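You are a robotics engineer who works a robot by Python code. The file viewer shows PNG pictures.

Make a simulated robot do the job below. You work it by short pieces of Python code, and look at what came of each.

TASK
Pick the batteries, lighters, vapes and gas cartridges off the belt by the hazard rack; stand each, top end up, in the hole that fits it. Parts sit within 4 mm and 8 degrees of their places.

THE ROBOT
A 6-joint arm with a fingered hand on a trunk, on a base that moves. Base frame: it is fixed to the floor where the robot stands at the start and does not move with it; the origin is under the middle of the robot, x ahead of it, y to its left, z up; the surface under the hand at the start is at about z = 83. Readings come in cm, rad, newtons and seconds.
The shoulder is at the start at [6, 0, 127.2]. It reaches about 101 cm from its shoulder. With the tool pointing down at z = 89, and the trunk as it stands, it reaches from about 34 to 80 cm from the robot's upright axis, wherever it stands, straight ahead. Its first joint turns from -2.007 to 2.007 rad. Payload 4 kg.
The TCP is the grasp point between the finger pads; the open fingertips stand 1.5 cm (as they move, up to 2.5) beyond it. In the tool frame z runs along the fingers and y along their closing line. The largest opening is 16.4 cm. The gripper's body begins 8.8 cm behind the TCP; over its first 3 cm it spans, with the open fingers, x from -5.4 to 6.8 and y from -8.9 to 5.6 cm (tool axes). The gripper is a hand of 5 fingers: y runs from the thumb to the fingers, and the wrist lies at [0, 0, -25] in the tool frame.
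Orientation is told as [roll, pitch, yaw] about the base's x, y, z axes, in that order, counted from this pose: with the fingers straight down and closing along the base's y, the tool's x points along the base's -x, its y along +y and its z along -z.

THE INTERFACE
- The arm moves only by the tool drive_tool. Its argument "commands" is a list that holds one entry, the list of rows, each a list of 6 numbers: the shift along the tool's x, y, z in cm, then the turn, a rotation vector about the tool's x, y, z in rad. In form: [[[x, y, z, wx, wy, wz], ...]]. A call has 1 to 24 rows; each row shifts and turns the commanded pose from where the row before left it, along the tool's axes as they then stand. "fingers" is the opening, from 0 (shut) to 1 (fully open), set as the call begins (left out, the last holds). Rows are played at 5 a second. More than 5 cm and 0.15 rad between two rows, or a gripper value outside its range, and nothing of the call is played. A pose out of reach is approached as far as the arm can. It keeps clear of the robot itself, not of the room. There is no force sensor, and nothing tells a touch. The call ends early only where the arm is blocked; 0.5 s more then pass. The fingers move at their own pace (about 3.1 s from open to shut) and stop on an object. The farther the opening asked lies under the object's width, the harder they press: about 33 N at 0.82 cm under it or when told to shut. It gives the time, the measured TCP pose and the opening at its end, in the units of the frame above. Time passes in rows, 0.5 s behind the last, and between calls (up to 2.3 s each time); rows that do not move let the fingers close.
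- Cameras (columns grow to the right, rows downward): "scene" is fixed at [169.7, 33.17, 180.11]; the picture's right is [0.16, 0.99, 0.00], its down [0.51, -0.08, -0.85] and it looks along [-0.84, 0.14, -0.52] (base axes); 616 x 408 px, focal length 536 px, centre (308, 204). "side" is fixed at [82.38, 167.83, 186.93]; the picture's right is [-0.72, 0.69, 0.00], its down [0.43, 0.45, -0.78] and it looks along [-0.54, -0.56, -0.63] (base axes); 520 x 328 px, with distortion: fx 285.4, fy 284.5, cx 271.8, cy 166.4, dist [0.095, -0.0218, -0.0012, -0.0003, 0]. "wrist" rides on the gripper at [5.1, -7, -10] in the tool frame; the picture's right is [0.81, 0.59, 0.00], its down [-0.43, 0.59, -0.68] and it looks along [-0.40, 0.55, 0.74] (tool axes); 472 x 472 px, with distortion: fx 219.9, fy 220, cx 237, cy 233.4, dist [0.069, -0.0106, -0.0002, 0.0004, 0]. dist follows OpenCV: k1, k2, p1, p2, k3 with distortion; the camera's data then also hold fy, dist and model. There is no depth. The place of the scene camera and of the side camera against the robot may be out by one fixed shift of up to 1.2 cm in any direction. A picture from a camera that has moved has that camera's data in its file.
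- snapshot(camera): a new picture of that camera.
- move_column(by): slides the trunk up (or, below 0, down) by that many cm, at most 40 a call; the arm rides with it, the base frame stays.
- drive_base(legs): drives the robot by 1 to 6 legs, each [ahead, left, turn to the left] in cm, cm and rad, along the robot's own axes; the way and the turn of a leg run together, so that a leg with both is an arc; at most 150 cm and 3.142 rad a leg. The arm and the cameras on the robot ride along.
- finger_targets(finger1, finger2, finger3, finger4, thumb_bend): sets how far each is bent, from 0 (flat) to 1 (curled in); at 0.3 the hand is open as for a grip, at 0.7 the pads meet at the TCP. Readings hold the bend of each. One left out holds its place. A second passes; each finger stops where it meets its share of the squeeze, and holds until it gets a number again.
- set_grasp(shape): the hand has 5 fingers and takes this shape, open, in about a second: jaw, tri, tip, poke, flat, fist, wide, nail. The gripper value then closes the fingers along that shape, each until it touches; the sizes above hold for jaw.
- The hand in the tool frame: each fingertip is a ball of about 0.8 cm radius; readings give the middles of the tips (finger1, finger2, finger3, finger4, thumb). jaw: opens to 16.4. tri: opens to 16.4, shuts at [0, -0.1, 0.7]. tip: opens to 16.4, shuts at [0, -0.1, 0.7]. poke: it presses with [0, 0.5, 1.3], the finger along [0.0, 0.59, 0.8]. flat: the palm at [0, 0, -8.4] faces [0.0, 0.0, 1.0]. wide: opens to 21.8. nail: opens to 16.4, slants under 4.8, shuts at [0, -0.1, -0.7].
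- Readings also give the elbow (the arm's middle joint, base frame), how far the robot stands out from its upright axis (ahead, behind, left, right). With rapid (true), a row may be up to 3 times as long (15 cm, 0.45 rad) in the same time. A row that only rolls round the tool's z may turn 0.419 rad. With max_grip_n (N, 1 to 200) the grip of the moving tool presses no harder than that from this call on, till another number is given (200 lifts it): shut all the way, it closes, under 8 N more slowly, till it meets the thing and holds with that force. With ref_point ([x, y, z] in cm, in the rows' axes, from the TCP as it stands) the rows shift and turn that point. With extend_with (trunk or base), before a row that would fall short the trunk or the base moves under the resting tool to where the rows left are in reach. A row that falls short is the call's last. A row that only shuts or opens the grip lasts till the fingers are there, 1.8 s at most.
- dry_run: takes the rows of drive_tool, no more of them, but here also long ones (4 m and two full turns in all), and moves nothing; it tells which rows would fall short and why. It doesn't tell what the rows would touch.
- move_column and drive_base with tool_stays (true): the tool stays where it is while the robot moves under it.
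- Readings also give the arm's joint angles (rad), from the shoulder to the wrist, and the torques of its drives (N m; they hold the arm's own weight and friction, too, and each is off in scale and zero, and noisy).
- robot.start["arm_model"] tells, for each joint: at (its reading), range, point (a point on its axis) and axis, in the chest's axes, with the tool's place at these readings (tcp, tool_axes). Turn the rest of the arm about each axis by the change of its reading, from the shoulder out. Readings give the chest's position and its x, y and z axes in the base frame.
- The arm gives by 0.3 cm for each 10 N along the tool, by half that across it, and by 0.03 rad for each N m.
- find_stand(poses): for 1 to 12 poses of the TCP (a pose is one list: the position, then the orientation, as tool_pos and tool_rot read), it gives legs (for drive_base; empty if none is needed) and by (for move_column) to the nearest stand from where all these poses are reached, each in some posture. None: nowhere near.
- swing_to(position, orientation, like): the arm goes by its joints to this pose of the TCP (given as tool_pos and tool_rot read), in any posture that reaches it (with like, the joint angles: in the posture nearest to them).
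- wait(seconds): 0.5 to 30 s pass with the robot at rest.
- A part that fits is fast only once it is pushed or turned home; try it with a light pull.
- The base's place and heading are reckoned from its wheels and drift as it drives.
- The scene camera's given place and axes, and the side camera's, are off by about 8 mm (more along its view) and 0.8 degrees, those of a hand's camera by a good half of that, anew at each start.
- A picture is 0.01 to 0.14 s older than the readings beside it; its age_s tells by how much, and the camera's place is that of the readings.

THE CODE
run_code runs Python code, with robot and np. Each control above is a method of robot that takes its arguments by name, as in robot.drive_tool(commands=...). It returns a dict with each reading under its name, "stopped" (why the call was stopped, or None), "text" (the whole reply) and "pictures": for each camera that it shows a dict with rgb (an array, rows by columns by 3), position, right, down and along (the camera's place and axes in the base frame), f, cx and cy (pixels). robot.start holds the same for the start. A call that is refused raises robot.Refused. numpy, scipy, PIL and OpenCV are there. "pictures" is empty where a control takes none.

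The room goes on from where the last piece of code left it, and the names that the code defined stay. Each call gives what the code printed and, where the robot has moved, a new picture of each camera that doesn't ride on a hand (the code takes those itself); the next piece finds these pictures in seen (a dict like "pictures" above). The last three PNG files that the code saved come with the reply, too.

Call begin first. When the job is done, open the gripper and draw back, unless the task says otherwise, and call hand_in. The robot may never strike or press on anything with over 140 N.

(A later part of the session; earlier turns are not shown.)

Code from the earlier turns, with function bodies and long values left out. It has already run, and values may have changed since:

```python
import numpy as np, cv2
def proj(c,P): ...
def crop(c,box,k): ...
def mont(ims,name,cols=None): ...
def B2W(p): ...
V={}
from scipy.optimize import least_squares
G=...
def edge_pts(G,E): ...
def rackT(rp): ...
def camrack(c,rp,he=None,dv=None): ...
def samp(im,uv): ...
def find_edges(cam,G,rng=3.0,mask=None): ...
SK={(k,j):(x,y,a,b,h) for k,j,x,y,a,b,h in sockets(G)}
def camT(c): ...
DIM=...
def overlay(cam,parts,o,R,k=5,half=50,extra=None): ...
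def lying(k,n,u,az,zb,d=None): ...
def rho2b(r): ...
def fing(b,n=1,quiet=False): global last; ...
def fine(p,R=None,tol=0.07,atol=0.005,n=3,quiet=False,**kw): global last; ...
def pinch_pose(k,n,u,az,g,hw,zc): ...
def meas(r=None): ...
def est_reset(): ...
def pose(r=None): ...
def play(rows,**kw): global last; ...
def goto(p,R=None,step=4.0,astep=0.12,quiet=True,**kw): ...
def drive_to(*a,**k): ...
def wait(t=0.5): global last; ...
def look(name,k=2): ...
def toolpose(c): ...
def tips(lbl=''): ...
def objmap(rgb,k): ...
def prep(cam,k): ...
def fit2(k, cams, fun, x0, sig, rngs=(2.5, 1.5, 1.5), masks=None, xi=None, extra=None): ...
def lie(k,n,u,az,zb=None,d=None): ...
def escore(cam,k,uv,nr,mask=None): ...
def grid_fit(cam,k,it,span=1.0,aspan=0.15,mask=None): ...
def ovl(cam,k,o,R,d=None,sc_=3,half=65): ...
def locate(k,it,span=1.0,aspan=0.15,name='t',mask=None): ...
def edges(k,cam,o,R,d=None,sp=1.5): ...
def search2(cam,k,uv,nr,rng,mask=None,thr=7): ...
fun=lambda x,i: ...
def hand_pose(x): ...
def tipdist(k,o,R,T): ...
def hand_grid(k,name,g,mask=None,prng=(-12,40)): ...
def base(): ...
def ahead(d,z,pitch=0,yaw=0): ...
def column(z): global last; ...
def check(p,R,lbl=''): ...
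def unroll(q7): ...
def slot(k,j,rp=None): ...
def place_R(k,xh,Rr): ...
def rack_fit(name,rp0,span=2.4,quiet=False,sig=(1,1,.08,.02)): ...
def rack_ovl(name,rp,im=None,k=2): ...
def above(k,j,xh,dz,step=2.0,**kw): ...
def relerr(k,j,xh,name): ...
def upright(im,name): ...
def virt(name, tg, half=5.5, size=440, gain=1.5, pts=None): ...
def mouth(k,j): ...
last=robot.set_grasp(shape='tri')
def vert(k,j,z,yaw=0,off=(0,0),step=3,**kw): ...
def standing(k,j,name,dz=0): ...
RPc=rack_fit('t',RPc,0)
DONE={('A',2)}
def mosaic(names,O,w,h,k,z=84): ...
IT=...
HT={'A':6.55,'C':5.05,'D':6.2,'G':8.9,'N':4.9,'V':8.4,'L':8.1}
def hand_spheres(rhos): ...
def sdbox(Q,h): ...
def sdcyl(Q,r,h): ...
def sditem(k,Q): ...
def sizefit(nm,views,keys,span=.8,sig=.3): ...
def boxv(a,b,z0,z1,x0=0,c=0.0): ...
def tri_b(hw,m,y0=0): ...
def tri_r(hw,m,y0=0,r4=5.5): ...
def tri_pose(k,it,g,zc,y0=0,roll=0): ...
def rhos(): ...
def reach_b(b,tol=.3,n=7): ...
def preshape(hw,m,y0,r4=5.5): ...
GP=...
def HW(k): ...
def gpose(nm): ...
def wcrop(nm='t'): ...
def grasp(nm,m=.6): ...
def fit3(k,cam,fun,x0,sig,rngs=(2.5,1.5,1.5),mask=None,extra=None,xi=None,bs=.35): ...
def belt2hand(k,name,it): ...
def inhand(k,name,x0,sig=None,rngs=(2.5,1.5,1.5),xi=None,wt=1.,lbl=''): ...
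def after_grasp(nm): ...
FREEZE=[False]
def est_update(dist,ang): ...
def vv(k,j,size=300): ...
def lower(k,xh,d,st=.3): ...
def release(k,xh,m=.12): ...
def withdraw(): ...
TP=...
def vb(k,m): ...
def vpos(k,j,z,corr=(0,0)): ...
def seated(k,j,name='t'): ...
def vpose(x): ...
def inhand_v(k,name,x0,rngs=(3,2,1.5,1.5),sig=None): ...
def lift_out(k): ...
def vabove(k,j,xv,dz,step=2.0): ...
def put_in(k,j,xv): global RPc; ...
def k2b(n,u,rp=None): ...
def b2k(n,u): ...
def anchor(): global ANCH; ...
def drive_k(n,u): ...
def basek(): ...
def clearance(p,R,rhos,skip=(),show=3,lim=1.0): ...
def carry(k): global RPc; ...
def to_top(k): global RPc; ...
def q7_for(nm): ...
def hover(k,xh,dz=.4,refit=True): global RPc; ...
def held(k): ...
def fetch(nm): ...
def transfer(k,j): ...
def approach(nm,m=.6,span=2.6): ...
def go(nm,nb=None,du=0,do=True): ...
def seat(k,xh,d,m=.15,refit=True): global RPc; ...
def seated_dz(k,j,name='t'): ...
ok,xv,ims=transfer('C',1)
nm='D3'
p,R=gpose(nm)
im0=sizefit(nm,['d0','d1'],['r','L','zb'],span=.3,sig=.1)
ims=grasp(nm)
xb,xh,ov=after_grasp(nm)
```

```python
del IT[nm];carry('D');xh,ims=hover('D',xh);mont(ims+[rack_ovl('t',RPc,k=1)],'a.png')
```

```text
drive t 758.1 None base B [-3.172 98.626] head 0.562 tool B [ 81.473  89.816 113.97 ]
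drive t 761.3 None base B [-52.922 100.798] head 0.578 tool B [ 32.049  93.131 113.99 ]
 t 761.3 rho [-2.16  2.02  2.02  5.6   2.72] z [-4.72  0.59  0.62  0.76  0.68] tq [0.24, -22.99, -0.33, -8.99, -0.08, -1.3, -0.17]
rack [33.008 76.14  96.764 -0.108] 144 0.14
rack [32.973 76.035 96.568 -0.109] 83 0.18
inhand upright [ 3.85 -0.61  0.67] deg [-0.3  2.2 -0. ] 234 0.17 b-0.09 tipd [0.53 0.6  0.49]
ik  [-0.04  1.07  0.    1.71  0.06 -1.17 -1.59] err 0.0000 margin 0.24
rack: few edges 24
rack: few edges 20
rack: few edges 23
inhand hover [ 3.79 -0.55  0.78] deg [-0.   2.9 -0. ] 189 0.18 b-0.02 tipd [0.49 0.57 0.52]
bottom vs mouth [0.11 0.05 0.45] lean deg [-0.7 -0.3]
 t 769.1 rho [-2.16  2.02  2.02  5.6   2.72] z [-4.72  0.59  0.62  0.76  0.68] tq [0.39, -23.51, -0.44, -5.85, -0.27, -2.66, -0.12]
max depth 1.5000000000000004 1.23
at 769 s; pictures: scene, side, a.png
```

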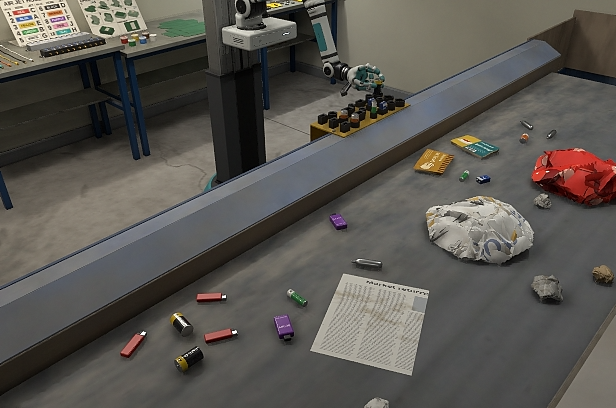

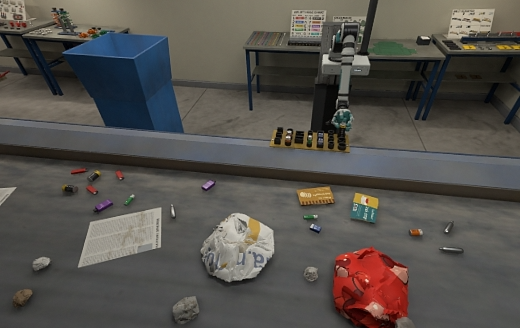

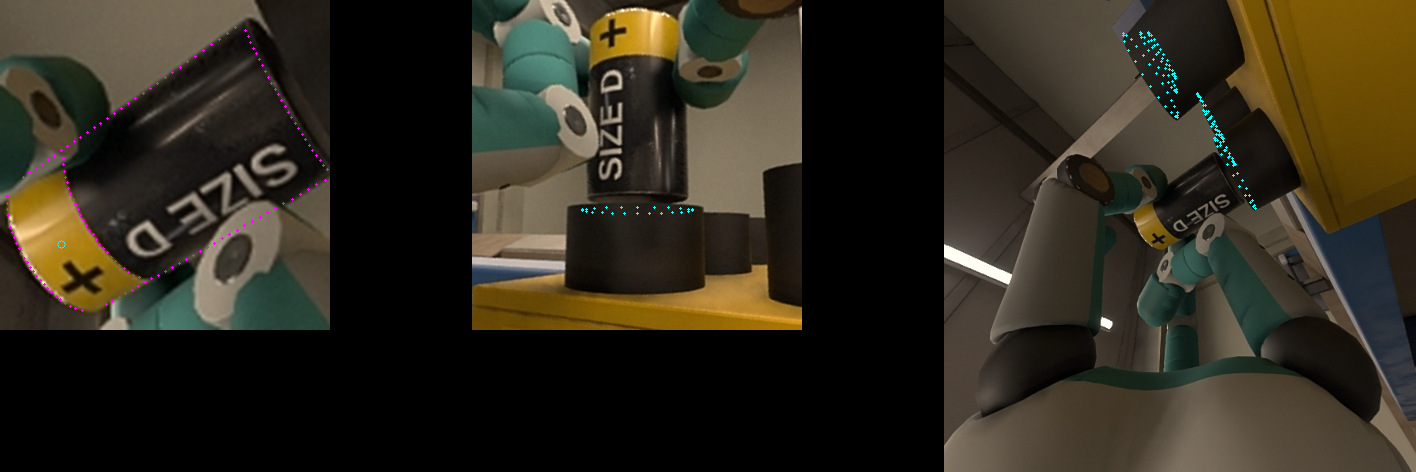

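```python
RPc[1]+=.06
ok,ims=seat('D',xh,1.2,m=.12,refit=False)
if ok:
    withdraw();ims.append(to_top('D'))
mont(ims,'a.png')
```

```text
lower ['0.0:-0.02/0.00', '-0.5:-0.19/0.08', '-0.9:-0.25/0.08', '-1.2:-0.16/0.08']
fing t 774.9 None rho [-2.16  2.68  2.58  5.6   3.2 ] z [-4.72  0.63  0.62  0.76  0.72] [1.0, 0.61, 0.61, 0.47, 0.58]
drive t 785.3 None base B [-23.037  98.173] head 0.558 tool B [ 59.647  88.615 116.08 ]
rack [33.248 76.133 96.802 -0.113] 236 0.13
rack [33.242 76.056 96.766 -0.112] 136 0.16
at 792 s; pictures: scene, side, a.png
```

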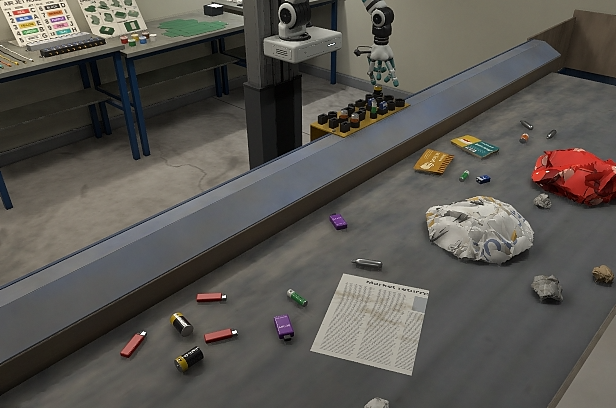

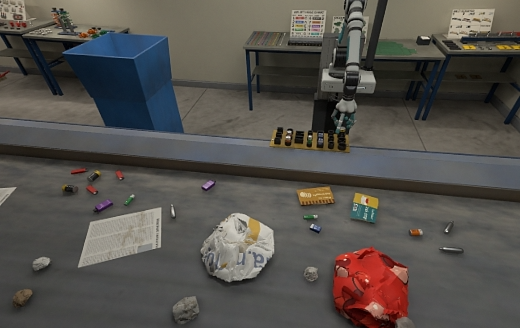

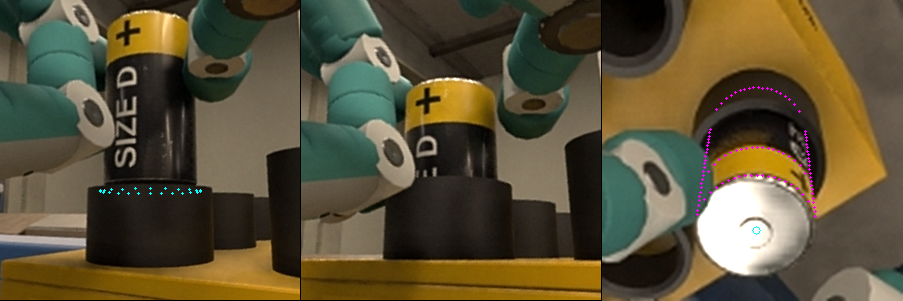

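```python
TP['D']['z']=4.75
xv,ims=lift_out('D');mont(ims[1:],'a.png')
```

```text
fing t 795.2 None rho [-2.16  2.23  2.41 11.72  2.01] z [-4.72  0.83  1.   -1.11  0.63] [1.0, 0.62, 0.62, 0.0, 0.64]
 t 797.7 rho [-2.16  2.33  2.43 11.72  1.96] z [-4.72  0.88  0.94 -1.11  0.64] tq [0.22, -15.11, -0.37, -6.94, -0.22, 0.13, -0.1]
vhand bottom [-0.19 -0.32  5.45] deg [ 6.6 -1.3 -0. ] 114 0.33 tipd [0.56 0.56 0.53]
at 798 s; pictures: scene, side, a.png
```

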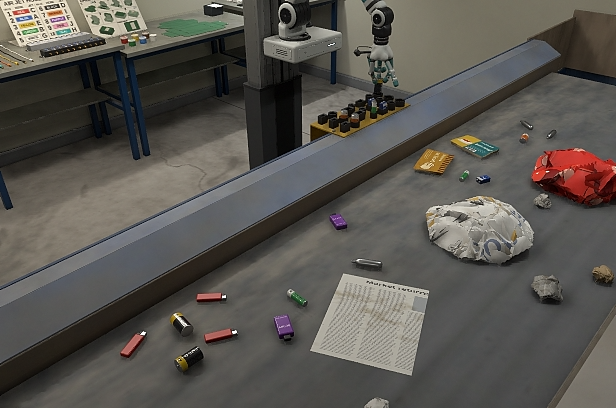

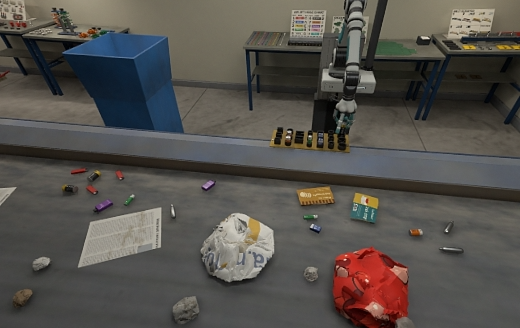

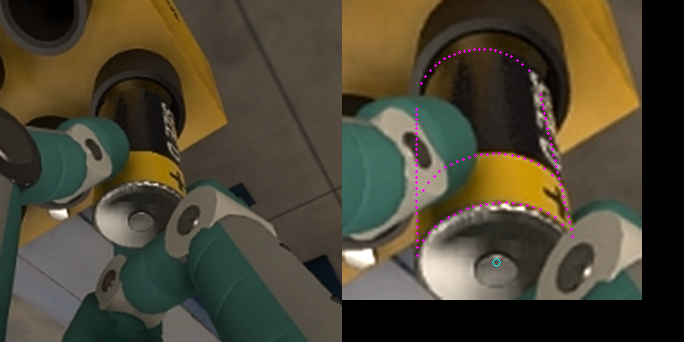

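```python
def hang_fit(k,xv):
    p,R=vabove(k,0,xv,1.0,0);goto(pose()[0]+[0,0,1.5]);goto(p+B2W([0,0,3.5]),R);look('t');return inhand_v(k,'t',xv,rngs=(4,3,2,1.5))
xv,ov=hang_fit('D',xv);mont([ov],'a.png')
```

```text
vhand bottom [-0.2  -0.69  5.52] deg [10.7 -0.8 -0. ] 132 0.34 tipd [0.58 0.54 0.51]
at 799 s; pictures: scene, side, a.png
```

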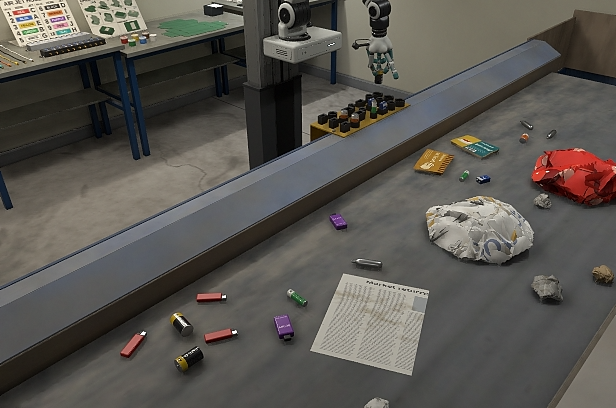

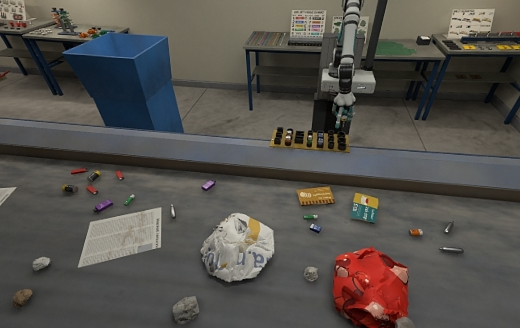

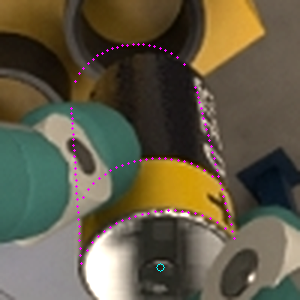

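```python
def hang_fit(k,xv0):
    p,R=vpos(k,0,TP[k]['z']);z=max(pose()[0][2],96.75+9.5+TP[k]['z']+.7 if any(a=='G' for a,b in DONE) else 96.75+7.5+TP[k]['z']+.7)
    goto(pose()[0]*[1,1,0]+[0,0,z]);o,Rr=rackT(RPc);goto((p+Rr@[24,0,0])*[1,1,0]+[0,0,z],R);look('t')
    x,ov=inhand_v(k,'t',xv0,rngs=(4,3,2,1.5));return x,ov
xv,ov=hang_fit('D',[-.05,-.1,5.45,.05,0,0]);mont([ov,crop(V['t'],(187,140,287,260),3)],'a.png');tips()
```

```text
vhand bottom [-0.   -0.22  5.45] deg [5.7 0.6 0. ] 117 0.20 tipd [0.51 0.55 0.56]
 t 801.5 rho [-2.16  2.33  2.43 11.72  1.96] z [-4.72  0.88  0.94 -1.11  0.64] tq [0.02, -24.84, -0.31, -8.64, -0.14, -0.12, -0.1]
at 802 s; pictures: scene, side, a.png
```

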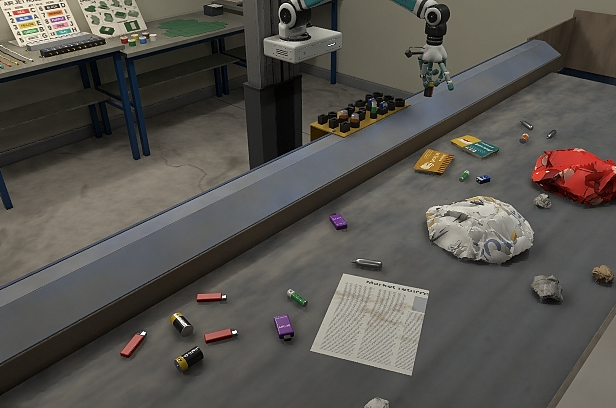

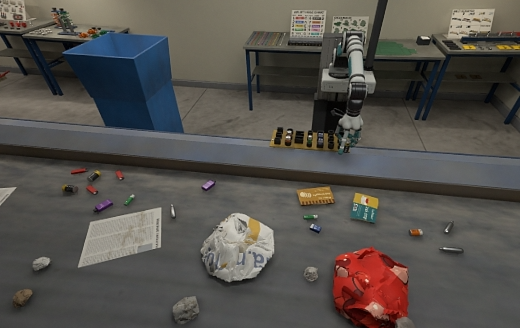

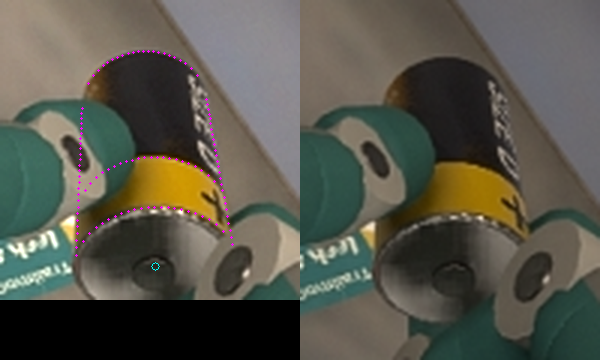

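```python
def put_in(k,j,xv,refit=True,high=False):
    global RPc
    h=SK[(k,j)][4]
    if high:
        p,R=vabove(k,j,xv,1.0,0);goto(p*[1,1,0]+[0,0,pose()[0][2]],R);vabove(k,j,xv,1.5);look('t');RPc=rack_fit('t',RPc,0,sig=(.3,.3,.08,.005))
    else: vabove(k,0,xv,1.0);vabove(k,j,xv,1.0,2.5)
    vabove(k,j,xv,.5,.5);look('t');RPc=rack_fit('t',RPc,0,sig=(.2,.2,.06,.004))
    if refit: xv,ov=inhand_v(k,'t',xv,rngs=(2,1.5,1.5))
    else: ov=ovl(camT(V['t']),k,*vpose(xv),sc_=3,half=50)
    assert clearance(*vabove(k,j,xv,-h+.1,0),rhos(),show=2,lim=.6)>-.1
    vabove(k,j,xv,.4,.5);t0=np.array(last['joint torques']);r0=np.array(last['fingertips']);out=[];ims=[ov]
    for dz in [0,-.3,-.6]+list(np.linspace(-1.1,-h+.15,3 if h<3 else 4)):
        vabove(k,j,xv,dz,.25);dt=last['joint torques'][3]-t0[3];df=np.abs(np.array(last['fingertips'])-r0)[[1,2,4]].max();out.append('%.1f:%.2f/%.2f'%(dz,dt,df))
        if dt>1.6 or (df>.4 and dz>-1): print(out,'CONTACT');ims.append(wcrop());return False,ims
    print('lower',out);ims.append(wcrop())
    b=vb(k,.45);fing(b,quiet=True);fing(b,quiet=True);r_=rhos();assert r_[4]+.809*min(r_[1:3])>2*DIM[k]['r']+(1.55 if k in 'ACDG' else 1.9),r_
    goto(pose()[0]+[0,0,HT[k]-TP[k]['z']+2.5],step=1.2);look('t');RPc=rack_fit('t',RPc,0);ims.append(seated(k,j));DONE.add((k,j))
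    goto(pose()[0]*[1,1,0]+[0,0,115]);FREEZE[0]=False
    return True,ims
ok,ims=put_in('D',2,xv,refit=False,high=True);mont(ims,'a.png')
```

```text
rack [33.114 76.195 96.838 -0.114] 140 0.15
rack [33.059 76.171 96.862 -0.115] 139 0.17
lower ['0.0:0.04/0.00', '-0.3:-0.22/0.00', '-0.6:0.04/0.00', '-1.1:0.31/0.00', '-1.7:-0.05/0.00', '-2.2:-0.14/0.00']
rack [33.118 76.147 96.755 -0.116] 144 0.17
at 814 s; pictures: scene, side, a.png
```

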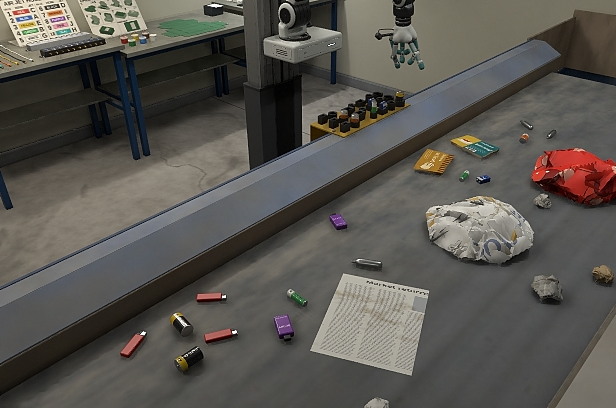

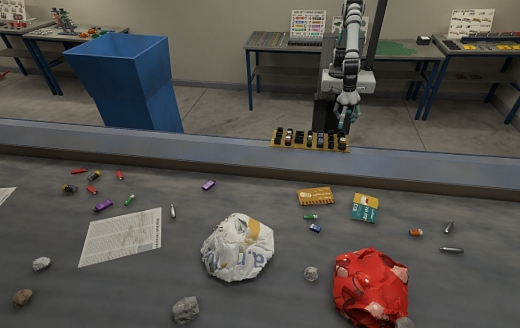

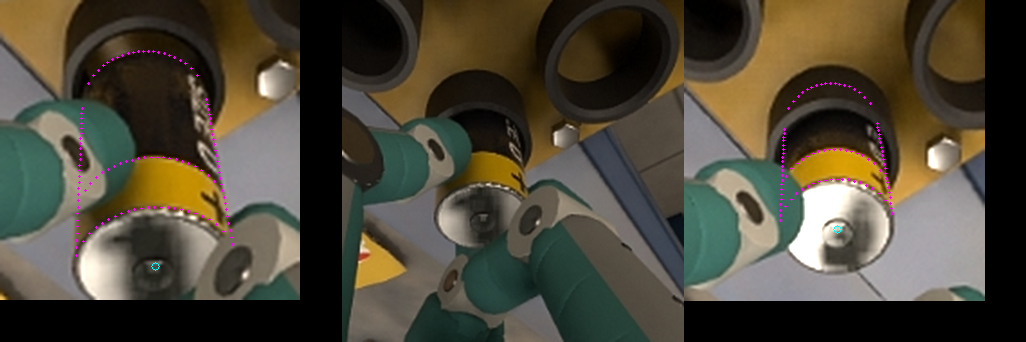

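```python
import inspect
def rack_fit(name,rp0,span=2.4,quiet=False,sig=(1,1,.08,.02),_old=rack_fit):
    if span>0: return _old(name,rp0,span,quiet,sig)
    c=V[name];rp=np.array(rp0,float);x0=rp[:4].copy()
    for rng in (4,2.5,2):
        E,m,nr=find_edges(camrack(c,rp),G,rng);P=edge_pts(G,E)
        if len(E)<14: print('rack: few edges',len(E));return np.array(rp0,float)
        def f(x,raw=False):
            e=((proj(camrack(c,np.r_[x,rp[4:]]),P)-m)*nr).sum(1)
            return e if raw else np.r_[np.sign(e)*np.sqrt(np.log1p((e/(rng/4))**2)),(x-x0)/np.array(sig)]
        rp[:4]=least_squares(f,rp[:4]).x
    if not quiet: print('rack',rp[:4],len(E),'%.2f'%np.median(np.abs(f(rp[:4],True))))
    return rp
im0=go('D2',du=10);mont(im0,'a.png')
```

```text
drive t 821.4 None base B [-20.278 -30.015] head 0.534 tool B [ 37.712 -38.128 115.87 ]
drive t 822.9 None base B [-12.542 -29.443] head 0.548 tool B [ 45.644 -36.514 115.81 ]
D2 grasp q [ 0.13  1.39  0.    0.72 -0.    1.03 -0.14] err 0.0000 margin 0.39
locate D [ 63.141 -47.288  -1.734] 150 0.27
locate D [ 63.323 -47.349  -1.733] 180 0.29
shift [ 0.01 -0.14 -0.05] min clear 5.18
at 833 s; pictures: scene, side, a.png
```

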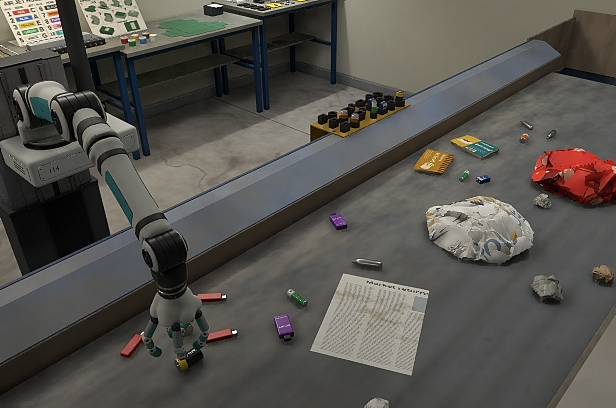

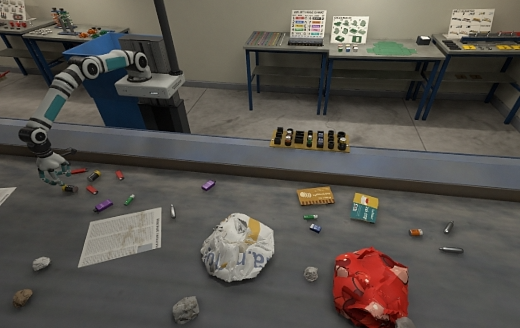

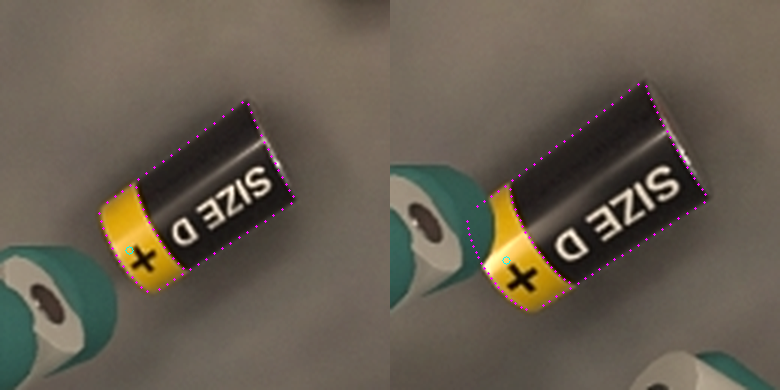

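```python
xh,ims,ok=fetch('D2');mont(ims[1:],'a.png')
```

```text
locate D [ 63.35  -47.232  -1.727] 229 0.24
fing t 837.7 None rho [-2.16  2.01  2.09  5.48  2.66] z [-4.72  0.66  0.7   0.73  0.59] [1.0, 0.64, 0.64, 0.47, 0.6]
 t 838.3 rho [-2.16  2.01  2.09  5.48  2.66] z [-4.72  0.66  0.7   0.73  0.59] tq [0.35, -26.84, -0.43, -7.57, -0.26, 0.18, -0.11]
 t 839.8 rho [-2.16  2.01  1.99  5.48  2.66] z [-4.72  0.66  0.73  0.73  0.59] tq [0.45, -26.38, -0.49, -7.91, -0.13, 0.18, -0.13]
locate D [ 63.275 -47.281  -1.773] 177 0.38
onbelt [ 3.78 -0.41  0.66] [ 2.7 -0.   0. ]
inhand  [ 3.87 -0.57  0.68] deg [-0.1  2.6  0. ] 222 0.14 b-0.12 tipd [0.65 0.6  0.45]
held width 3.11 (item 3.30)
drive t 844.1 None base B [-15.375 -29.035] head 0.546 tool B [ 60.534 -47.96  114.13 ]
drive t 856.3 None base B [-3.758 97.217] head 0.533 tool B [ 80.713  86.356 113.95 ]
drive t 859.7 None base B [-51.104 102.384] head 0.545 tool B [ 33.643  92.667 113.91 ]
 t 859.7 rho [-2.16  1.91  1.97  5.48  2.66] z [-4.72  0.71  0.63  0.73  0.59] tq [0.23, -24.15, -0.48, -8.72, -0.09, -1.42, -0.15]
rack [34.374 74.084 96.67  -0.149] 137 0.16
rack [34.337 74.115 96.644 -0.148] 75 0.13
inhand upright [ 3.86 -0.56  0.82] deg [0.2 4.8 0. ] 231 0.15 b-0.09 tipd [0.53 0.61 0.44]
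ik  [-0.01  1.04  0.    1.7   0.05 -1.09 -1.6 ] err 0.0000 margin 0.33
rack [34.363 74.096 96.639 -0.144] 26 0.11
rack [34.367 74.142 96.739 -0.142] 25 0.12
rack [34.318 74.194 96.652 -0.144] 25 0.14
inhand hover [ 3.82 -0.54  0.89] deg [0.2 5.1 0. ] 189 0.21 b-0.06 tipd [0.5  0.58 0.46]
bottom vs mouth [0.07 0.02 0.43] lean deg [-0.4  0. ]
 t 867.6 rho [-2.16  1.91  1.99  5.48  2.66] z [-4.72  0.71  0.57  0.73  0.59] tq [0.11, -23.25, -0.36, -5.89, -0.23, -2.33, -0.14]
max depth 1.5000000000000004 1.24
at 868 s; pictures: scene, side, a.png
```

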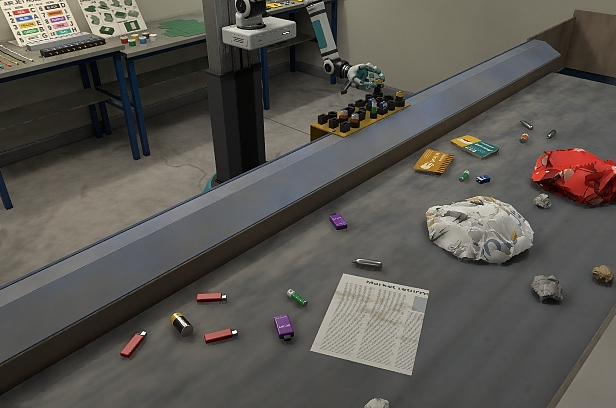

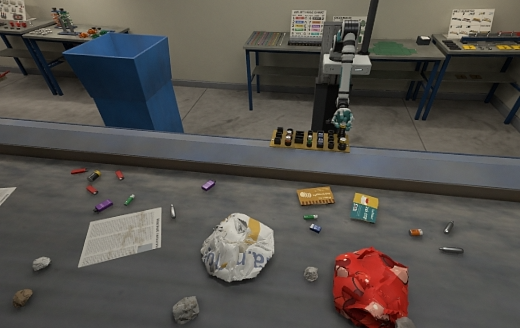

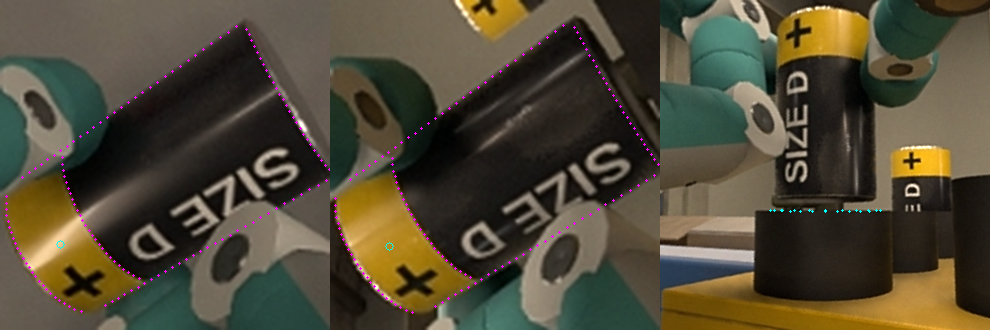

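```python
def seat(k,xh,d,m=.15,refit=True):
    global RPc
    if refit:
        look('t');RPc=rack_fit('t',RPc,0,sig=(.12,.12,.04,.003))
    above(k,0,xh,.3,step=.3);look('t');ims=[virt('t',slot(k,0)[0]+[0,0,1.5],size=300,pts=mouth(k,0))]
    ok=lower(k,xh,d)
    if ok: release(k,xh,m);wait(.6)
    ims.append(vv(k,0))
    return ok,ims
ok,ims=seat('D',xh,1.2,m=.12)
if ok:
    withdraw();ims.append(to_top('D'))
mont(ims,'a.png')
```

```text
rack [34.297 74.189 96.655 -0.144] 25 0.14
lower ['0.0:0.01/0.00', '-0.5:-0.01/0.16', '-0.9:0.04/0.16', '-1.2:0.04/0.16']
fing t 873.2 None rho [-2.16  2.62  2.65  5.48  3.26] z [-4.72  0.63  0.53  0.73  0.69] [1.0, 0.61, 0.61, 0.47, 0.58]
drive t 883.0 None base B [-20.75   98.818] head 0.525 tool B [ 61.452  86.98  115.97 ]
rack [34.526 73.899 96.779 -0.148] 222 0.13
rack [34.672 73.863 96.735 -0.149] 135 0.16
at 889 s; pictures: scene, side, a.png
```

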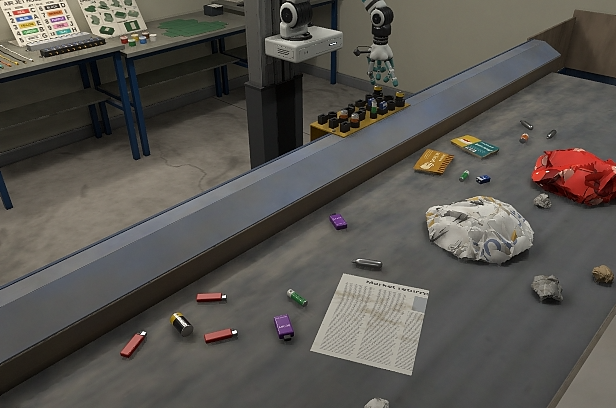

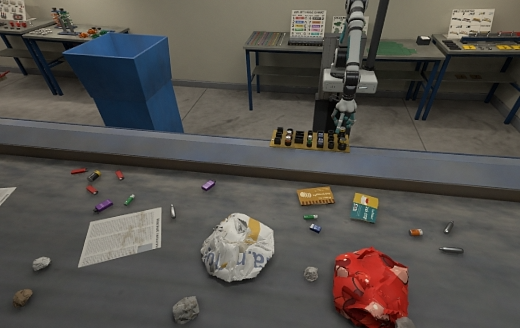

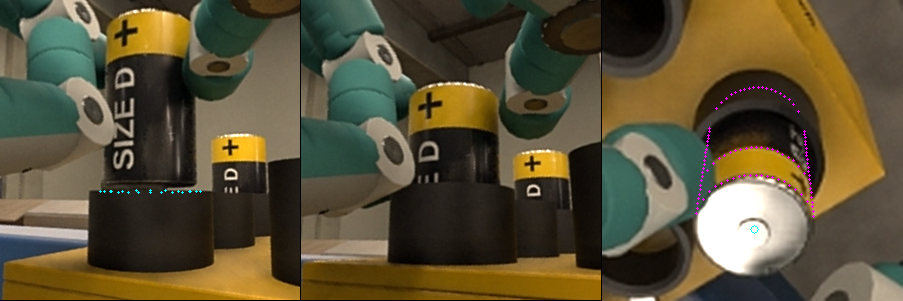

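```python
def tip_guess(k):
    T=np.array(last['fingertips']);a=np.arctan2(T[1:3,2].mean()-T[4,2],T[1:3,1].mean()-T[4,1]);b=-np.arctan2(T[1,2]-T[2,2],T[1,0]-T[2,0])*.5
    yc=(T[4,1]+T[1:3,1].mean()/(.809 if k in 'ACDG' else 1))/2;z=TP[k]['z'];return np.array([0,yc-z*np.sin(a),z+.72,a,0,0])
xv,ims=lift_out('D');g_=tip_guess('D');print('guess',g_)
xv,ov=hang_fit('D',g_);mont([ov],'a.png')
```

```text
fing t 892.2 None rho [-2.16  2.2   2.32 11.66  2.05] z [-4.72  0.78  0.88 -1.02  0.6 ] [1.0, 0.63, 0.62, 0.01, 0.63]
 t 895.1 rho [-2.16  2.12  2.37 11.66  2.05] z [-4.72  0.82  0.76 -1.02  0.6 ] tq [0.88, -16.29, -0.57, -6.68, -0.18, 0.06, -0.15]
vhand bottom [-0.06 -0.42  5.46] deg [ 6.8  0.7 -0. ] 105 0.27 tipd [0.43 0.54 0.54]
guess [ 0.    -0.126  5.47   0.049  0.     0.   ]
vhand bottom [ 0.02 -0.22  5.41] deg [ 5.   1.2 -0. ] 120 0.19 tipd [0.38 0.52 0.59]
at 898 s; pictures: scene, side, a.png
```

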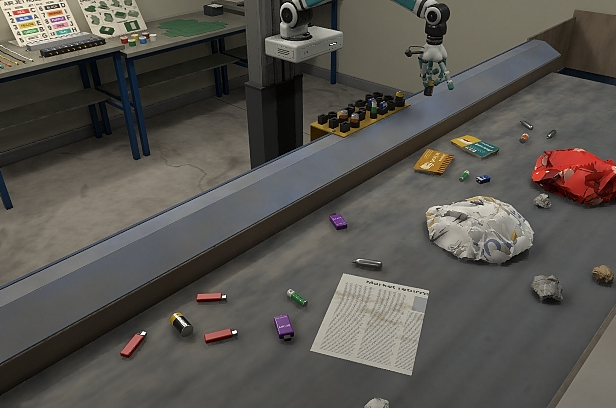

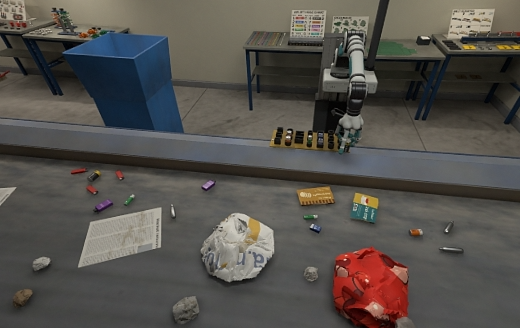

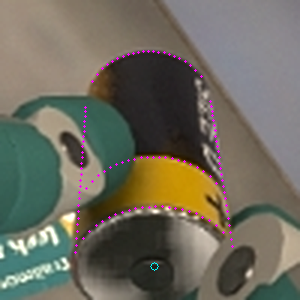

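```python
ok,ims=put_in('D',1,xv,refit=False,high=True)
if ok: ims=ims[-1:]+go('D1',nb=-8,du=10)
mont(ims,'a.png')
```

```text
rack [34.538 73.812 96.839 -0.148] 155 0.14
rack [34.551 73.736 96.885 -0.147] 150 0.16
lower ['0.0:0.60/0.00', '-0.3:0.32/0.00', '-0.6:0.14/0.00', '-1.1:0.29/0.00', '-1.7:0.62/0.00', '-2.2:0.82/0.00']
rack [34.608 73.881 96.812 -0.147] 162 0.15
drive t 918.5 None base B [-18.946 -23.61 ] head 0.528 tool B [ 38.957 -31.526 115.94 ]
drive t 919.5 None base B [-18.39  -23.614] head 0.522 tool B [ 39.177 -31.941 115.95 ]
D1 grasp q [ 0.15  1.16  0.    1.19 -0.    0.8   1.53] err 0.0000 margin 0.62
locate D [ 50.635 -42.903   2.87 ] 147 0.29
locate D [ 50.654 -42.83    2.867] 174 0.18
shift [-0.84  0.29 -0.03] min clear 2.94
at 931 s; pictures: scene, side, a.png
```

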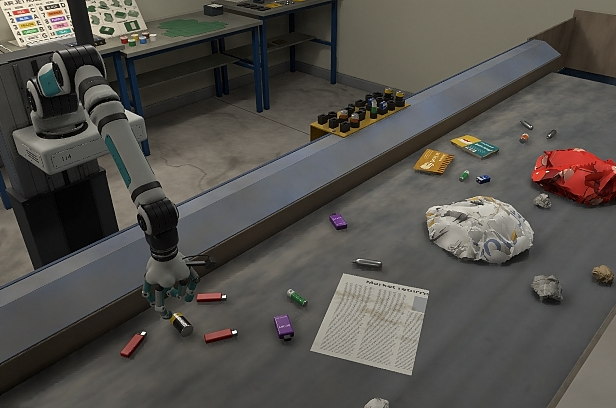

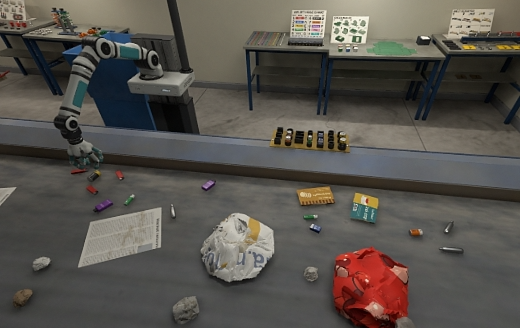

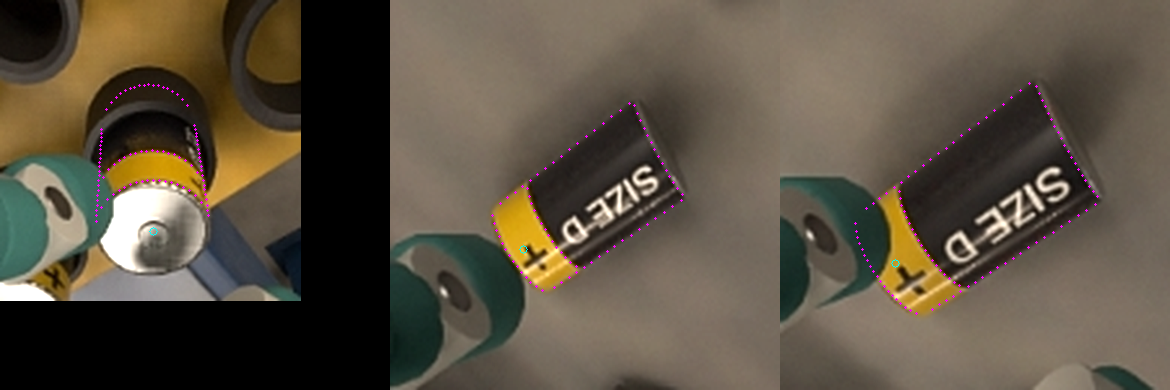

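```python
def withdraw():
    Rr=rackT(RPc)[1]
    goto(pose()[0]+[0,0,.35]);goto(pose()[0]+Rr@[-3,0,0.6],step=1.5);goto(pose()[0]+[0,0,9]);FREEZE[0]=False
    goto(*ahead(80,116,1.35));goto(*ahead(82,116,0.95));goto(*ahead(83,116,0.55))
xh,ims,ok=fetch('D1');mont(ims[1:],'a.png')
```

```text
locate D [ 50.641 -42.81    2.867] 225 0.35
fing t 935.3 None rho [-2.16  2.03  2.1   5.49  2.71] z [-4.72  0.6   0.68  0.58  0.64] [1.0, 0.64, 0.63, 0.47, 0.6]
 t 935.9 rho [-2.16  2.03  2.1   5.49  2.71] z [-4.72  0.6   0.68  0.58  0.64] tq [0.21, -25.01, -0.41, -6.91, -0.12, 0.07, -0.12]
 t 937.2 rho [-2.16  2.03  2.1   5.49  2.71] z [-4.72  0.6   0.68  0.58  0.64] tq [-0.25, -23.98, -0.45, -7.04, -0.13, 0.1, -0.05]
locate D [ 50.567 -42.797   2.851] 187 0.40
onbelt [ 3.75 -0.44  0.65] [ 0.9 -0.   0. ]
inhand  [ 3.79 -0.49  0.61] deg [-0.   1.6  0. ] 218 0.11 b0.01 tipd [0.59 0.59 0.58]
held width 3.21 (item 3.30)
drive t 954.1 None base B [-1.32  97.972] head 0.526 tool B [ 82.741  86.428 113.99 ]
drive t 957.4 None base B [-50.553 103.019] head 0.514 tool B [ 33.727  90.718 114.1  ]
 t 957.4 rho [-2.16  2.03  2.1   5.49  2.71] z [-4.72  0.6   0.68  0.58  0.64] tq [0.13, -23.06, -0.43, -9.05, -0.3, -1.24, -0.07]
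rack [36.109 72.884 96.753 -0.173] 134 0.12
rack [36.143 72.892 96.585 -0.17 ] 83 0.16
inhand upright [ 3.83 -0.51  0.61] deg [-0.1  1.7  0. ] 229 0.15 b-0.09 tipd [0.61 0.6  0.56]
ik  [-0.03  1.1   0.    1.62  0.06 -1.12 -1.59] err 0.0000 margin 0.29
rack [36.015 72.946 96.595 -0.172] 24 0.15
rack [35.94  72.858 96.617 -0.171] 24 0.08
rack [35.991 72.87  96.688 -0.171] 23 0.12
inhand hover [ 3.77 -0.43  0.72] deg [0.7 2.6 0. ] 169 0.24 b-0.03 tipd [0.57 0.59 0.58]
bottom vs mouth [0.12 0.07 0.46] lean deg [-0.8 -0.8]
 t 964.7 rho [-2.16  2.03  2.1   5.49  2.71] z [-4.72  0.6   0.68  0.58  0.64] tq [-0.01, -23.27, -0.42, -6.08, -0.15, -2.44, -0.18]
max depth 1.4000000000000004 1.09
at 965 s; pictures: scene, side, a.png
```

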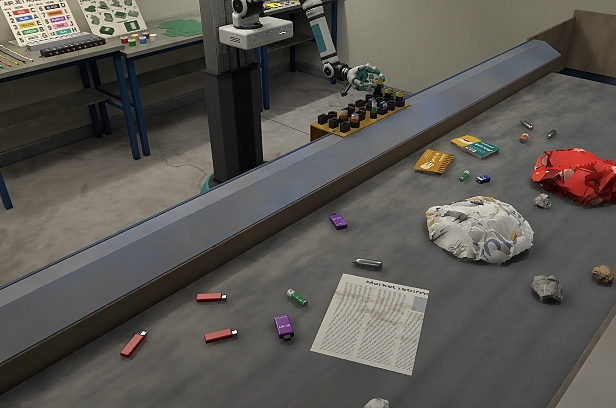

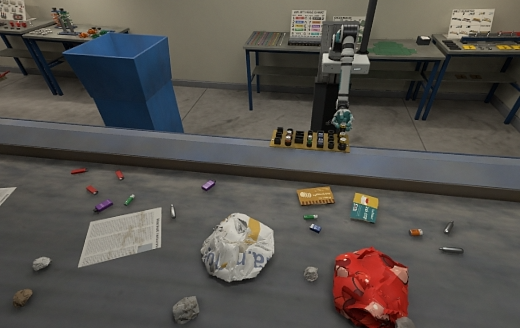

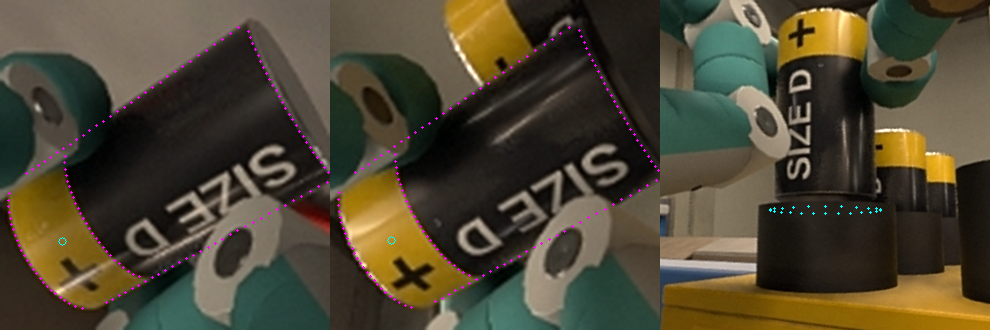

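```python
xh[:3]=(xh[:3]+[3.83,-.51,.61])/2
def finish_near(k):
    global RPc
    withdraw();goto(*ahead(80,115,0.3));look('t');RPc=rack_fit('t',RPc,0.6);DONE.add((k,0));return seated(k,0)
ok,ims=seat('D',xh,1.15,m=.12)
if ok: ims.append(finish_near('D'));ims+=go('A1')[1:]
mont(ims,'a.png')
```

```text
rack [36.006 72.868 96.685 -0.171] 23 0.14
lower ['0.0:0.06/0.00', '-0.5:-0.07/0.00', '-0.9:-0.07/0.00', '-1.1:0.17/0.00']
fing t 970.7 None rho [-2.16  2.63  2.7   5.49  2.99] z [-4.72  0.58  0.67  0.58  0.58] [1.0, 0.61, 0.61, 0.47, 0.58]
rack [36.109 72.942 96.676 -0.171] 202 0.15
drive t 984.7 None base B [-17.195  30.897] head 0.491 tool B [ 39.923  20.023 116.06 ]
drive t 987.2 None base B [-19.018  -6.562] head 0.485 tool B [ 38.224 -17.406 116.06 ]
drive t 988.7 None base B [-11.682  -7.519] head 0.497 tool B [ 45.674 -17.766 116.02 ]
A1 grasp q [-0.01  1.44  0.    0.65 -0.    1.06  1.62] err 0.0000 margin 0.36
locate A [ 67.186 -20.532   2.898] 113 0.13
locate A [ 67.236 -20.446   2.897] 126 0.13
shift [ 0.12 -0.65 -0.04] min clear 2.80
at 997 s; pictures: scene, side, a.png
```

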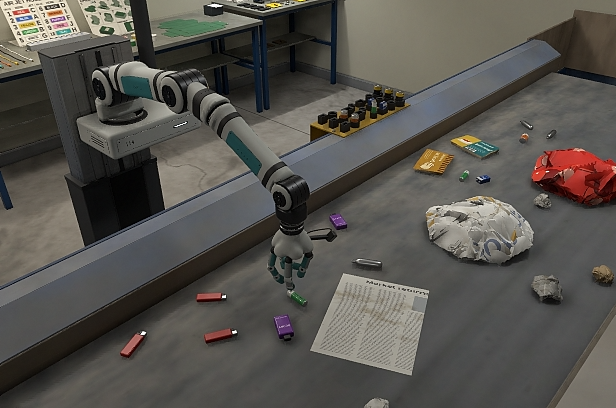

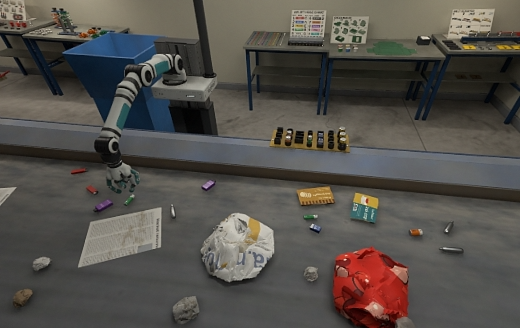

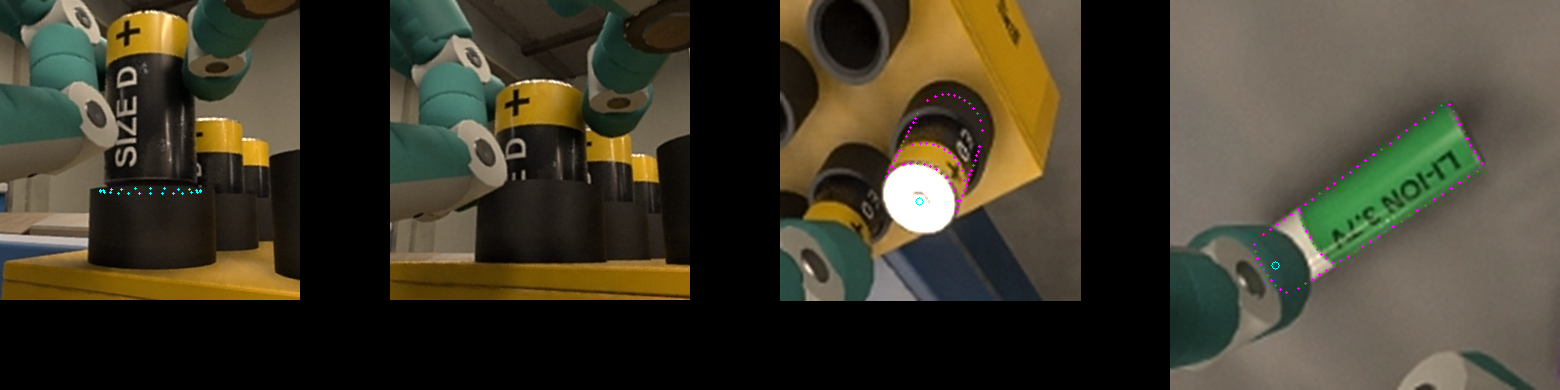

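```python
xh,ims,ok=fetch('A1');mont(ims,'a.png')
```

```text
locate A [ 67.119 -20.589   2.904] 160 0.18
fing t 1001.5 None rho [-2.16  1.7   1.74  5.49  1.53] z [-4.72  0.73  0.73  0.58  0.62] [1.0, 0.65, 0.65, 0.47, 0.66]
 t 1002.1 rho [-2.16  1.7   1.74  5.49  1.53] z [-4.72  0.73  0.73  0.58  0.62] tq [-1.1, -24.74, -0.27, -6.9, 0.27, 0.23, -0.12]
 t 1003.7 rho [-2.16  1.7   1.74  5.49  1.59] z [-4.72  0.73  0.73  0.58  0.59] tq [0.34, -26.14, -0.37, -7.85, -0.12, 0.16, -0.08]
locate A [ 67.177 -20.596   2.92 ] 174 0.28
onbelt [ 4.35 -0.08  0.69] [-0.9 -0.   0. ]
inhand  [ 4.36 -0.13  0.8 ] deg [-1.2  1.5 -0. ] 172 0.16 b0.23 tipd [0.57 0.53 0.64]
held width 1.75 (item 1.81)
drive t 1008.2 None base B [-14.666  -6.866] head 0.495 tool B [ 62.717 -19.674 113.93 ]
drive t 1019.6 None base B [-1.811 77.78 ] head 0.496 tool B [ 81.536  63.174 114.15 ]
drive t 1022.9 None base B [-49.854  86.445] head 0.499 tool B [ 33.949  72.128 114.28 ]
 t 1022.9 rho [-2.16  1.7   1.63  5.49  1.59] z [-4.72  0.73  0.66  0.58  0.59] tq [0.32, -22.47, -0.52, -8.74, -0.18, -1.12, -0.12]
rack [36.785 71.466 96.769 -0.191] 263 0.15
rack [36.8   71.488 96.789 -0.189] 193 0.15
inhand upright [ 4.33 -0.06  1.05] deg [-0.1  4.5 -0. ] 168 0.23 b0.15 tipd [0.55 0.53 0.56]
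ik  [-0.01  1.01  0.    1.75  0.03 -1.11 -1.58] err 0.0000 margin 0.30
rack [36.775 71.517 96.725 -0.188] 52 0.15
rack [36.76  71.533 96.77  -0.188] 56 0.09
rack [36.774 71.506 96.686 -0.187] 50 0.10
inhand hover [ 4.36 -0.07  0.98] deg [0.1 4.5 0. ] 175 0.22 b0.19 tipd [0.58 0.57 0.52]
bottom vs mouth [-0.06 -0.01  0.37] lean deg [ 0.  -0.3]
 t 1030.5 rho [-2.16  1.7   1.63  5.49  1.51] z [-4.72  0.73  0.66  0.58  0.66] tq [0.68, -21.66, -0.33, -5.41, -0.28, -2.19, -0.09]
max depth 2.2000000000000006 1.82
at 1030 s; pictures: scene, side, a.png
```

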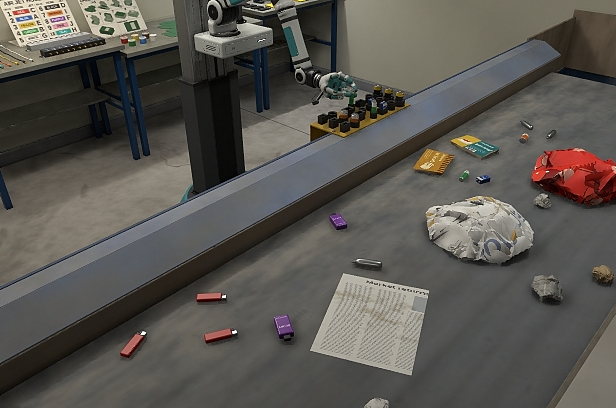

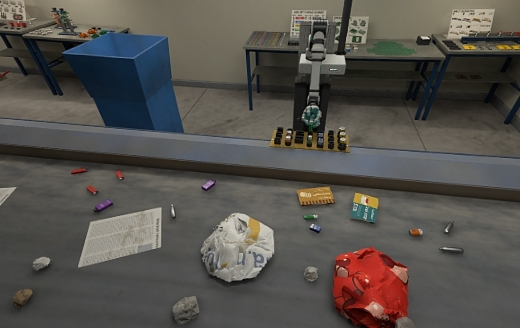

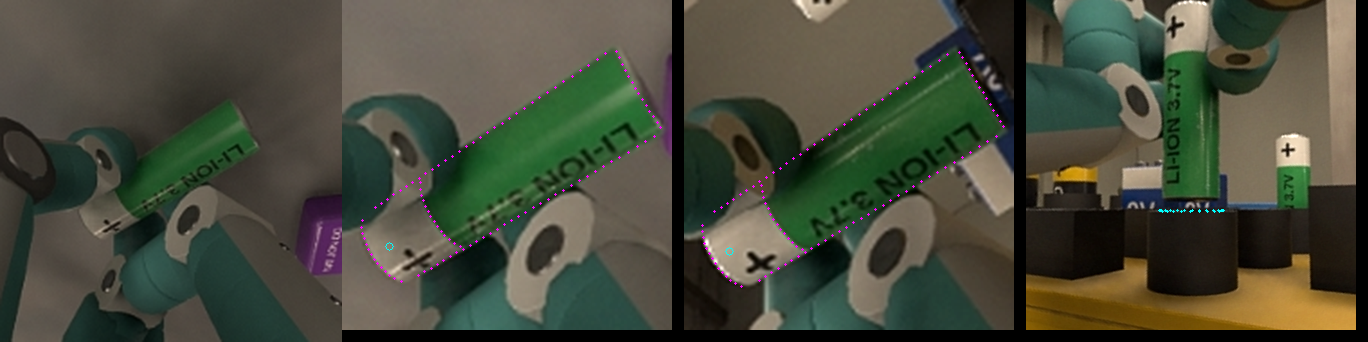

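```python
ok,ims=seat('A',xh,1.8,m=.25)
if ok:
    ok,xv,im2=transfer('A',1);ims=ims[1:]+im2
mont(ims,'a.png')
```

```text
rack [36.771 71.505 96.687 -0.187] 49 0.12
lower ['0.0:-0.20/0.00', '-0.5:-0.20/0.13', '-0.9:-0.20/0.15', '-1.4:-0.12/0.15', '-1.8:-0.03/0.15']
fing t 1037.8 None rho [-2.16  2.3   2.45  5.49  1.95] z [-4.72  0.61  0.67  0.58  0.63] [1.0, 0.63, 0.62, 0.47, 0.64]
drive t 1047.6 None base B [-20.752  81.383] head 0.479 tool B [ 61.123  65.682 115.89 ]
rack [36.875 71.122 96.761 -0.192] 367 0.12
rack [37.019 71.056 96.745 -0.191] 168 0.17
fing t 1056.8 None rho [-2.16  1.52  1.52 11.76  1.45] z [-4.72  0.89  0.74 -1.07  0.71] [1.0, 0.66, 0.67, 0.0, 0.67]
 t 1059.6 rho [-2.16  1.52  1.52 11.76  1.45] z [-4.72  0.89  0.74 -1.07  0.71] tq [-0.38, -14.95, -0.36, -6.82, -0.23, 0.12, -0.03]
vhand bottom [0.03 0.06 5.76] deg [0.1 0.7 0. ] 89 0.36 tipd [0.57 0.54 0.62]
rack [36.973 71.147 96.768 -0.197] 242 0.16
vhand bottom [0.03 0.05 5.75] deg [0.1 0.7 0. ] 82 0.29 tipd [0.58 0.55 0.6 ]
lower ['0.0:0.18/0.00', '-0.3:0.14/0.00', '-0.6:0.01/0.00', '-1.1:0.55/0.00', '-1.7:0.15/0.00', '-2.2:0.50/0.00']
rack [37.017 71.274 96.826 -0.195] 270 0.18
at 1071 s; pictures: scene, side, a.png
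```

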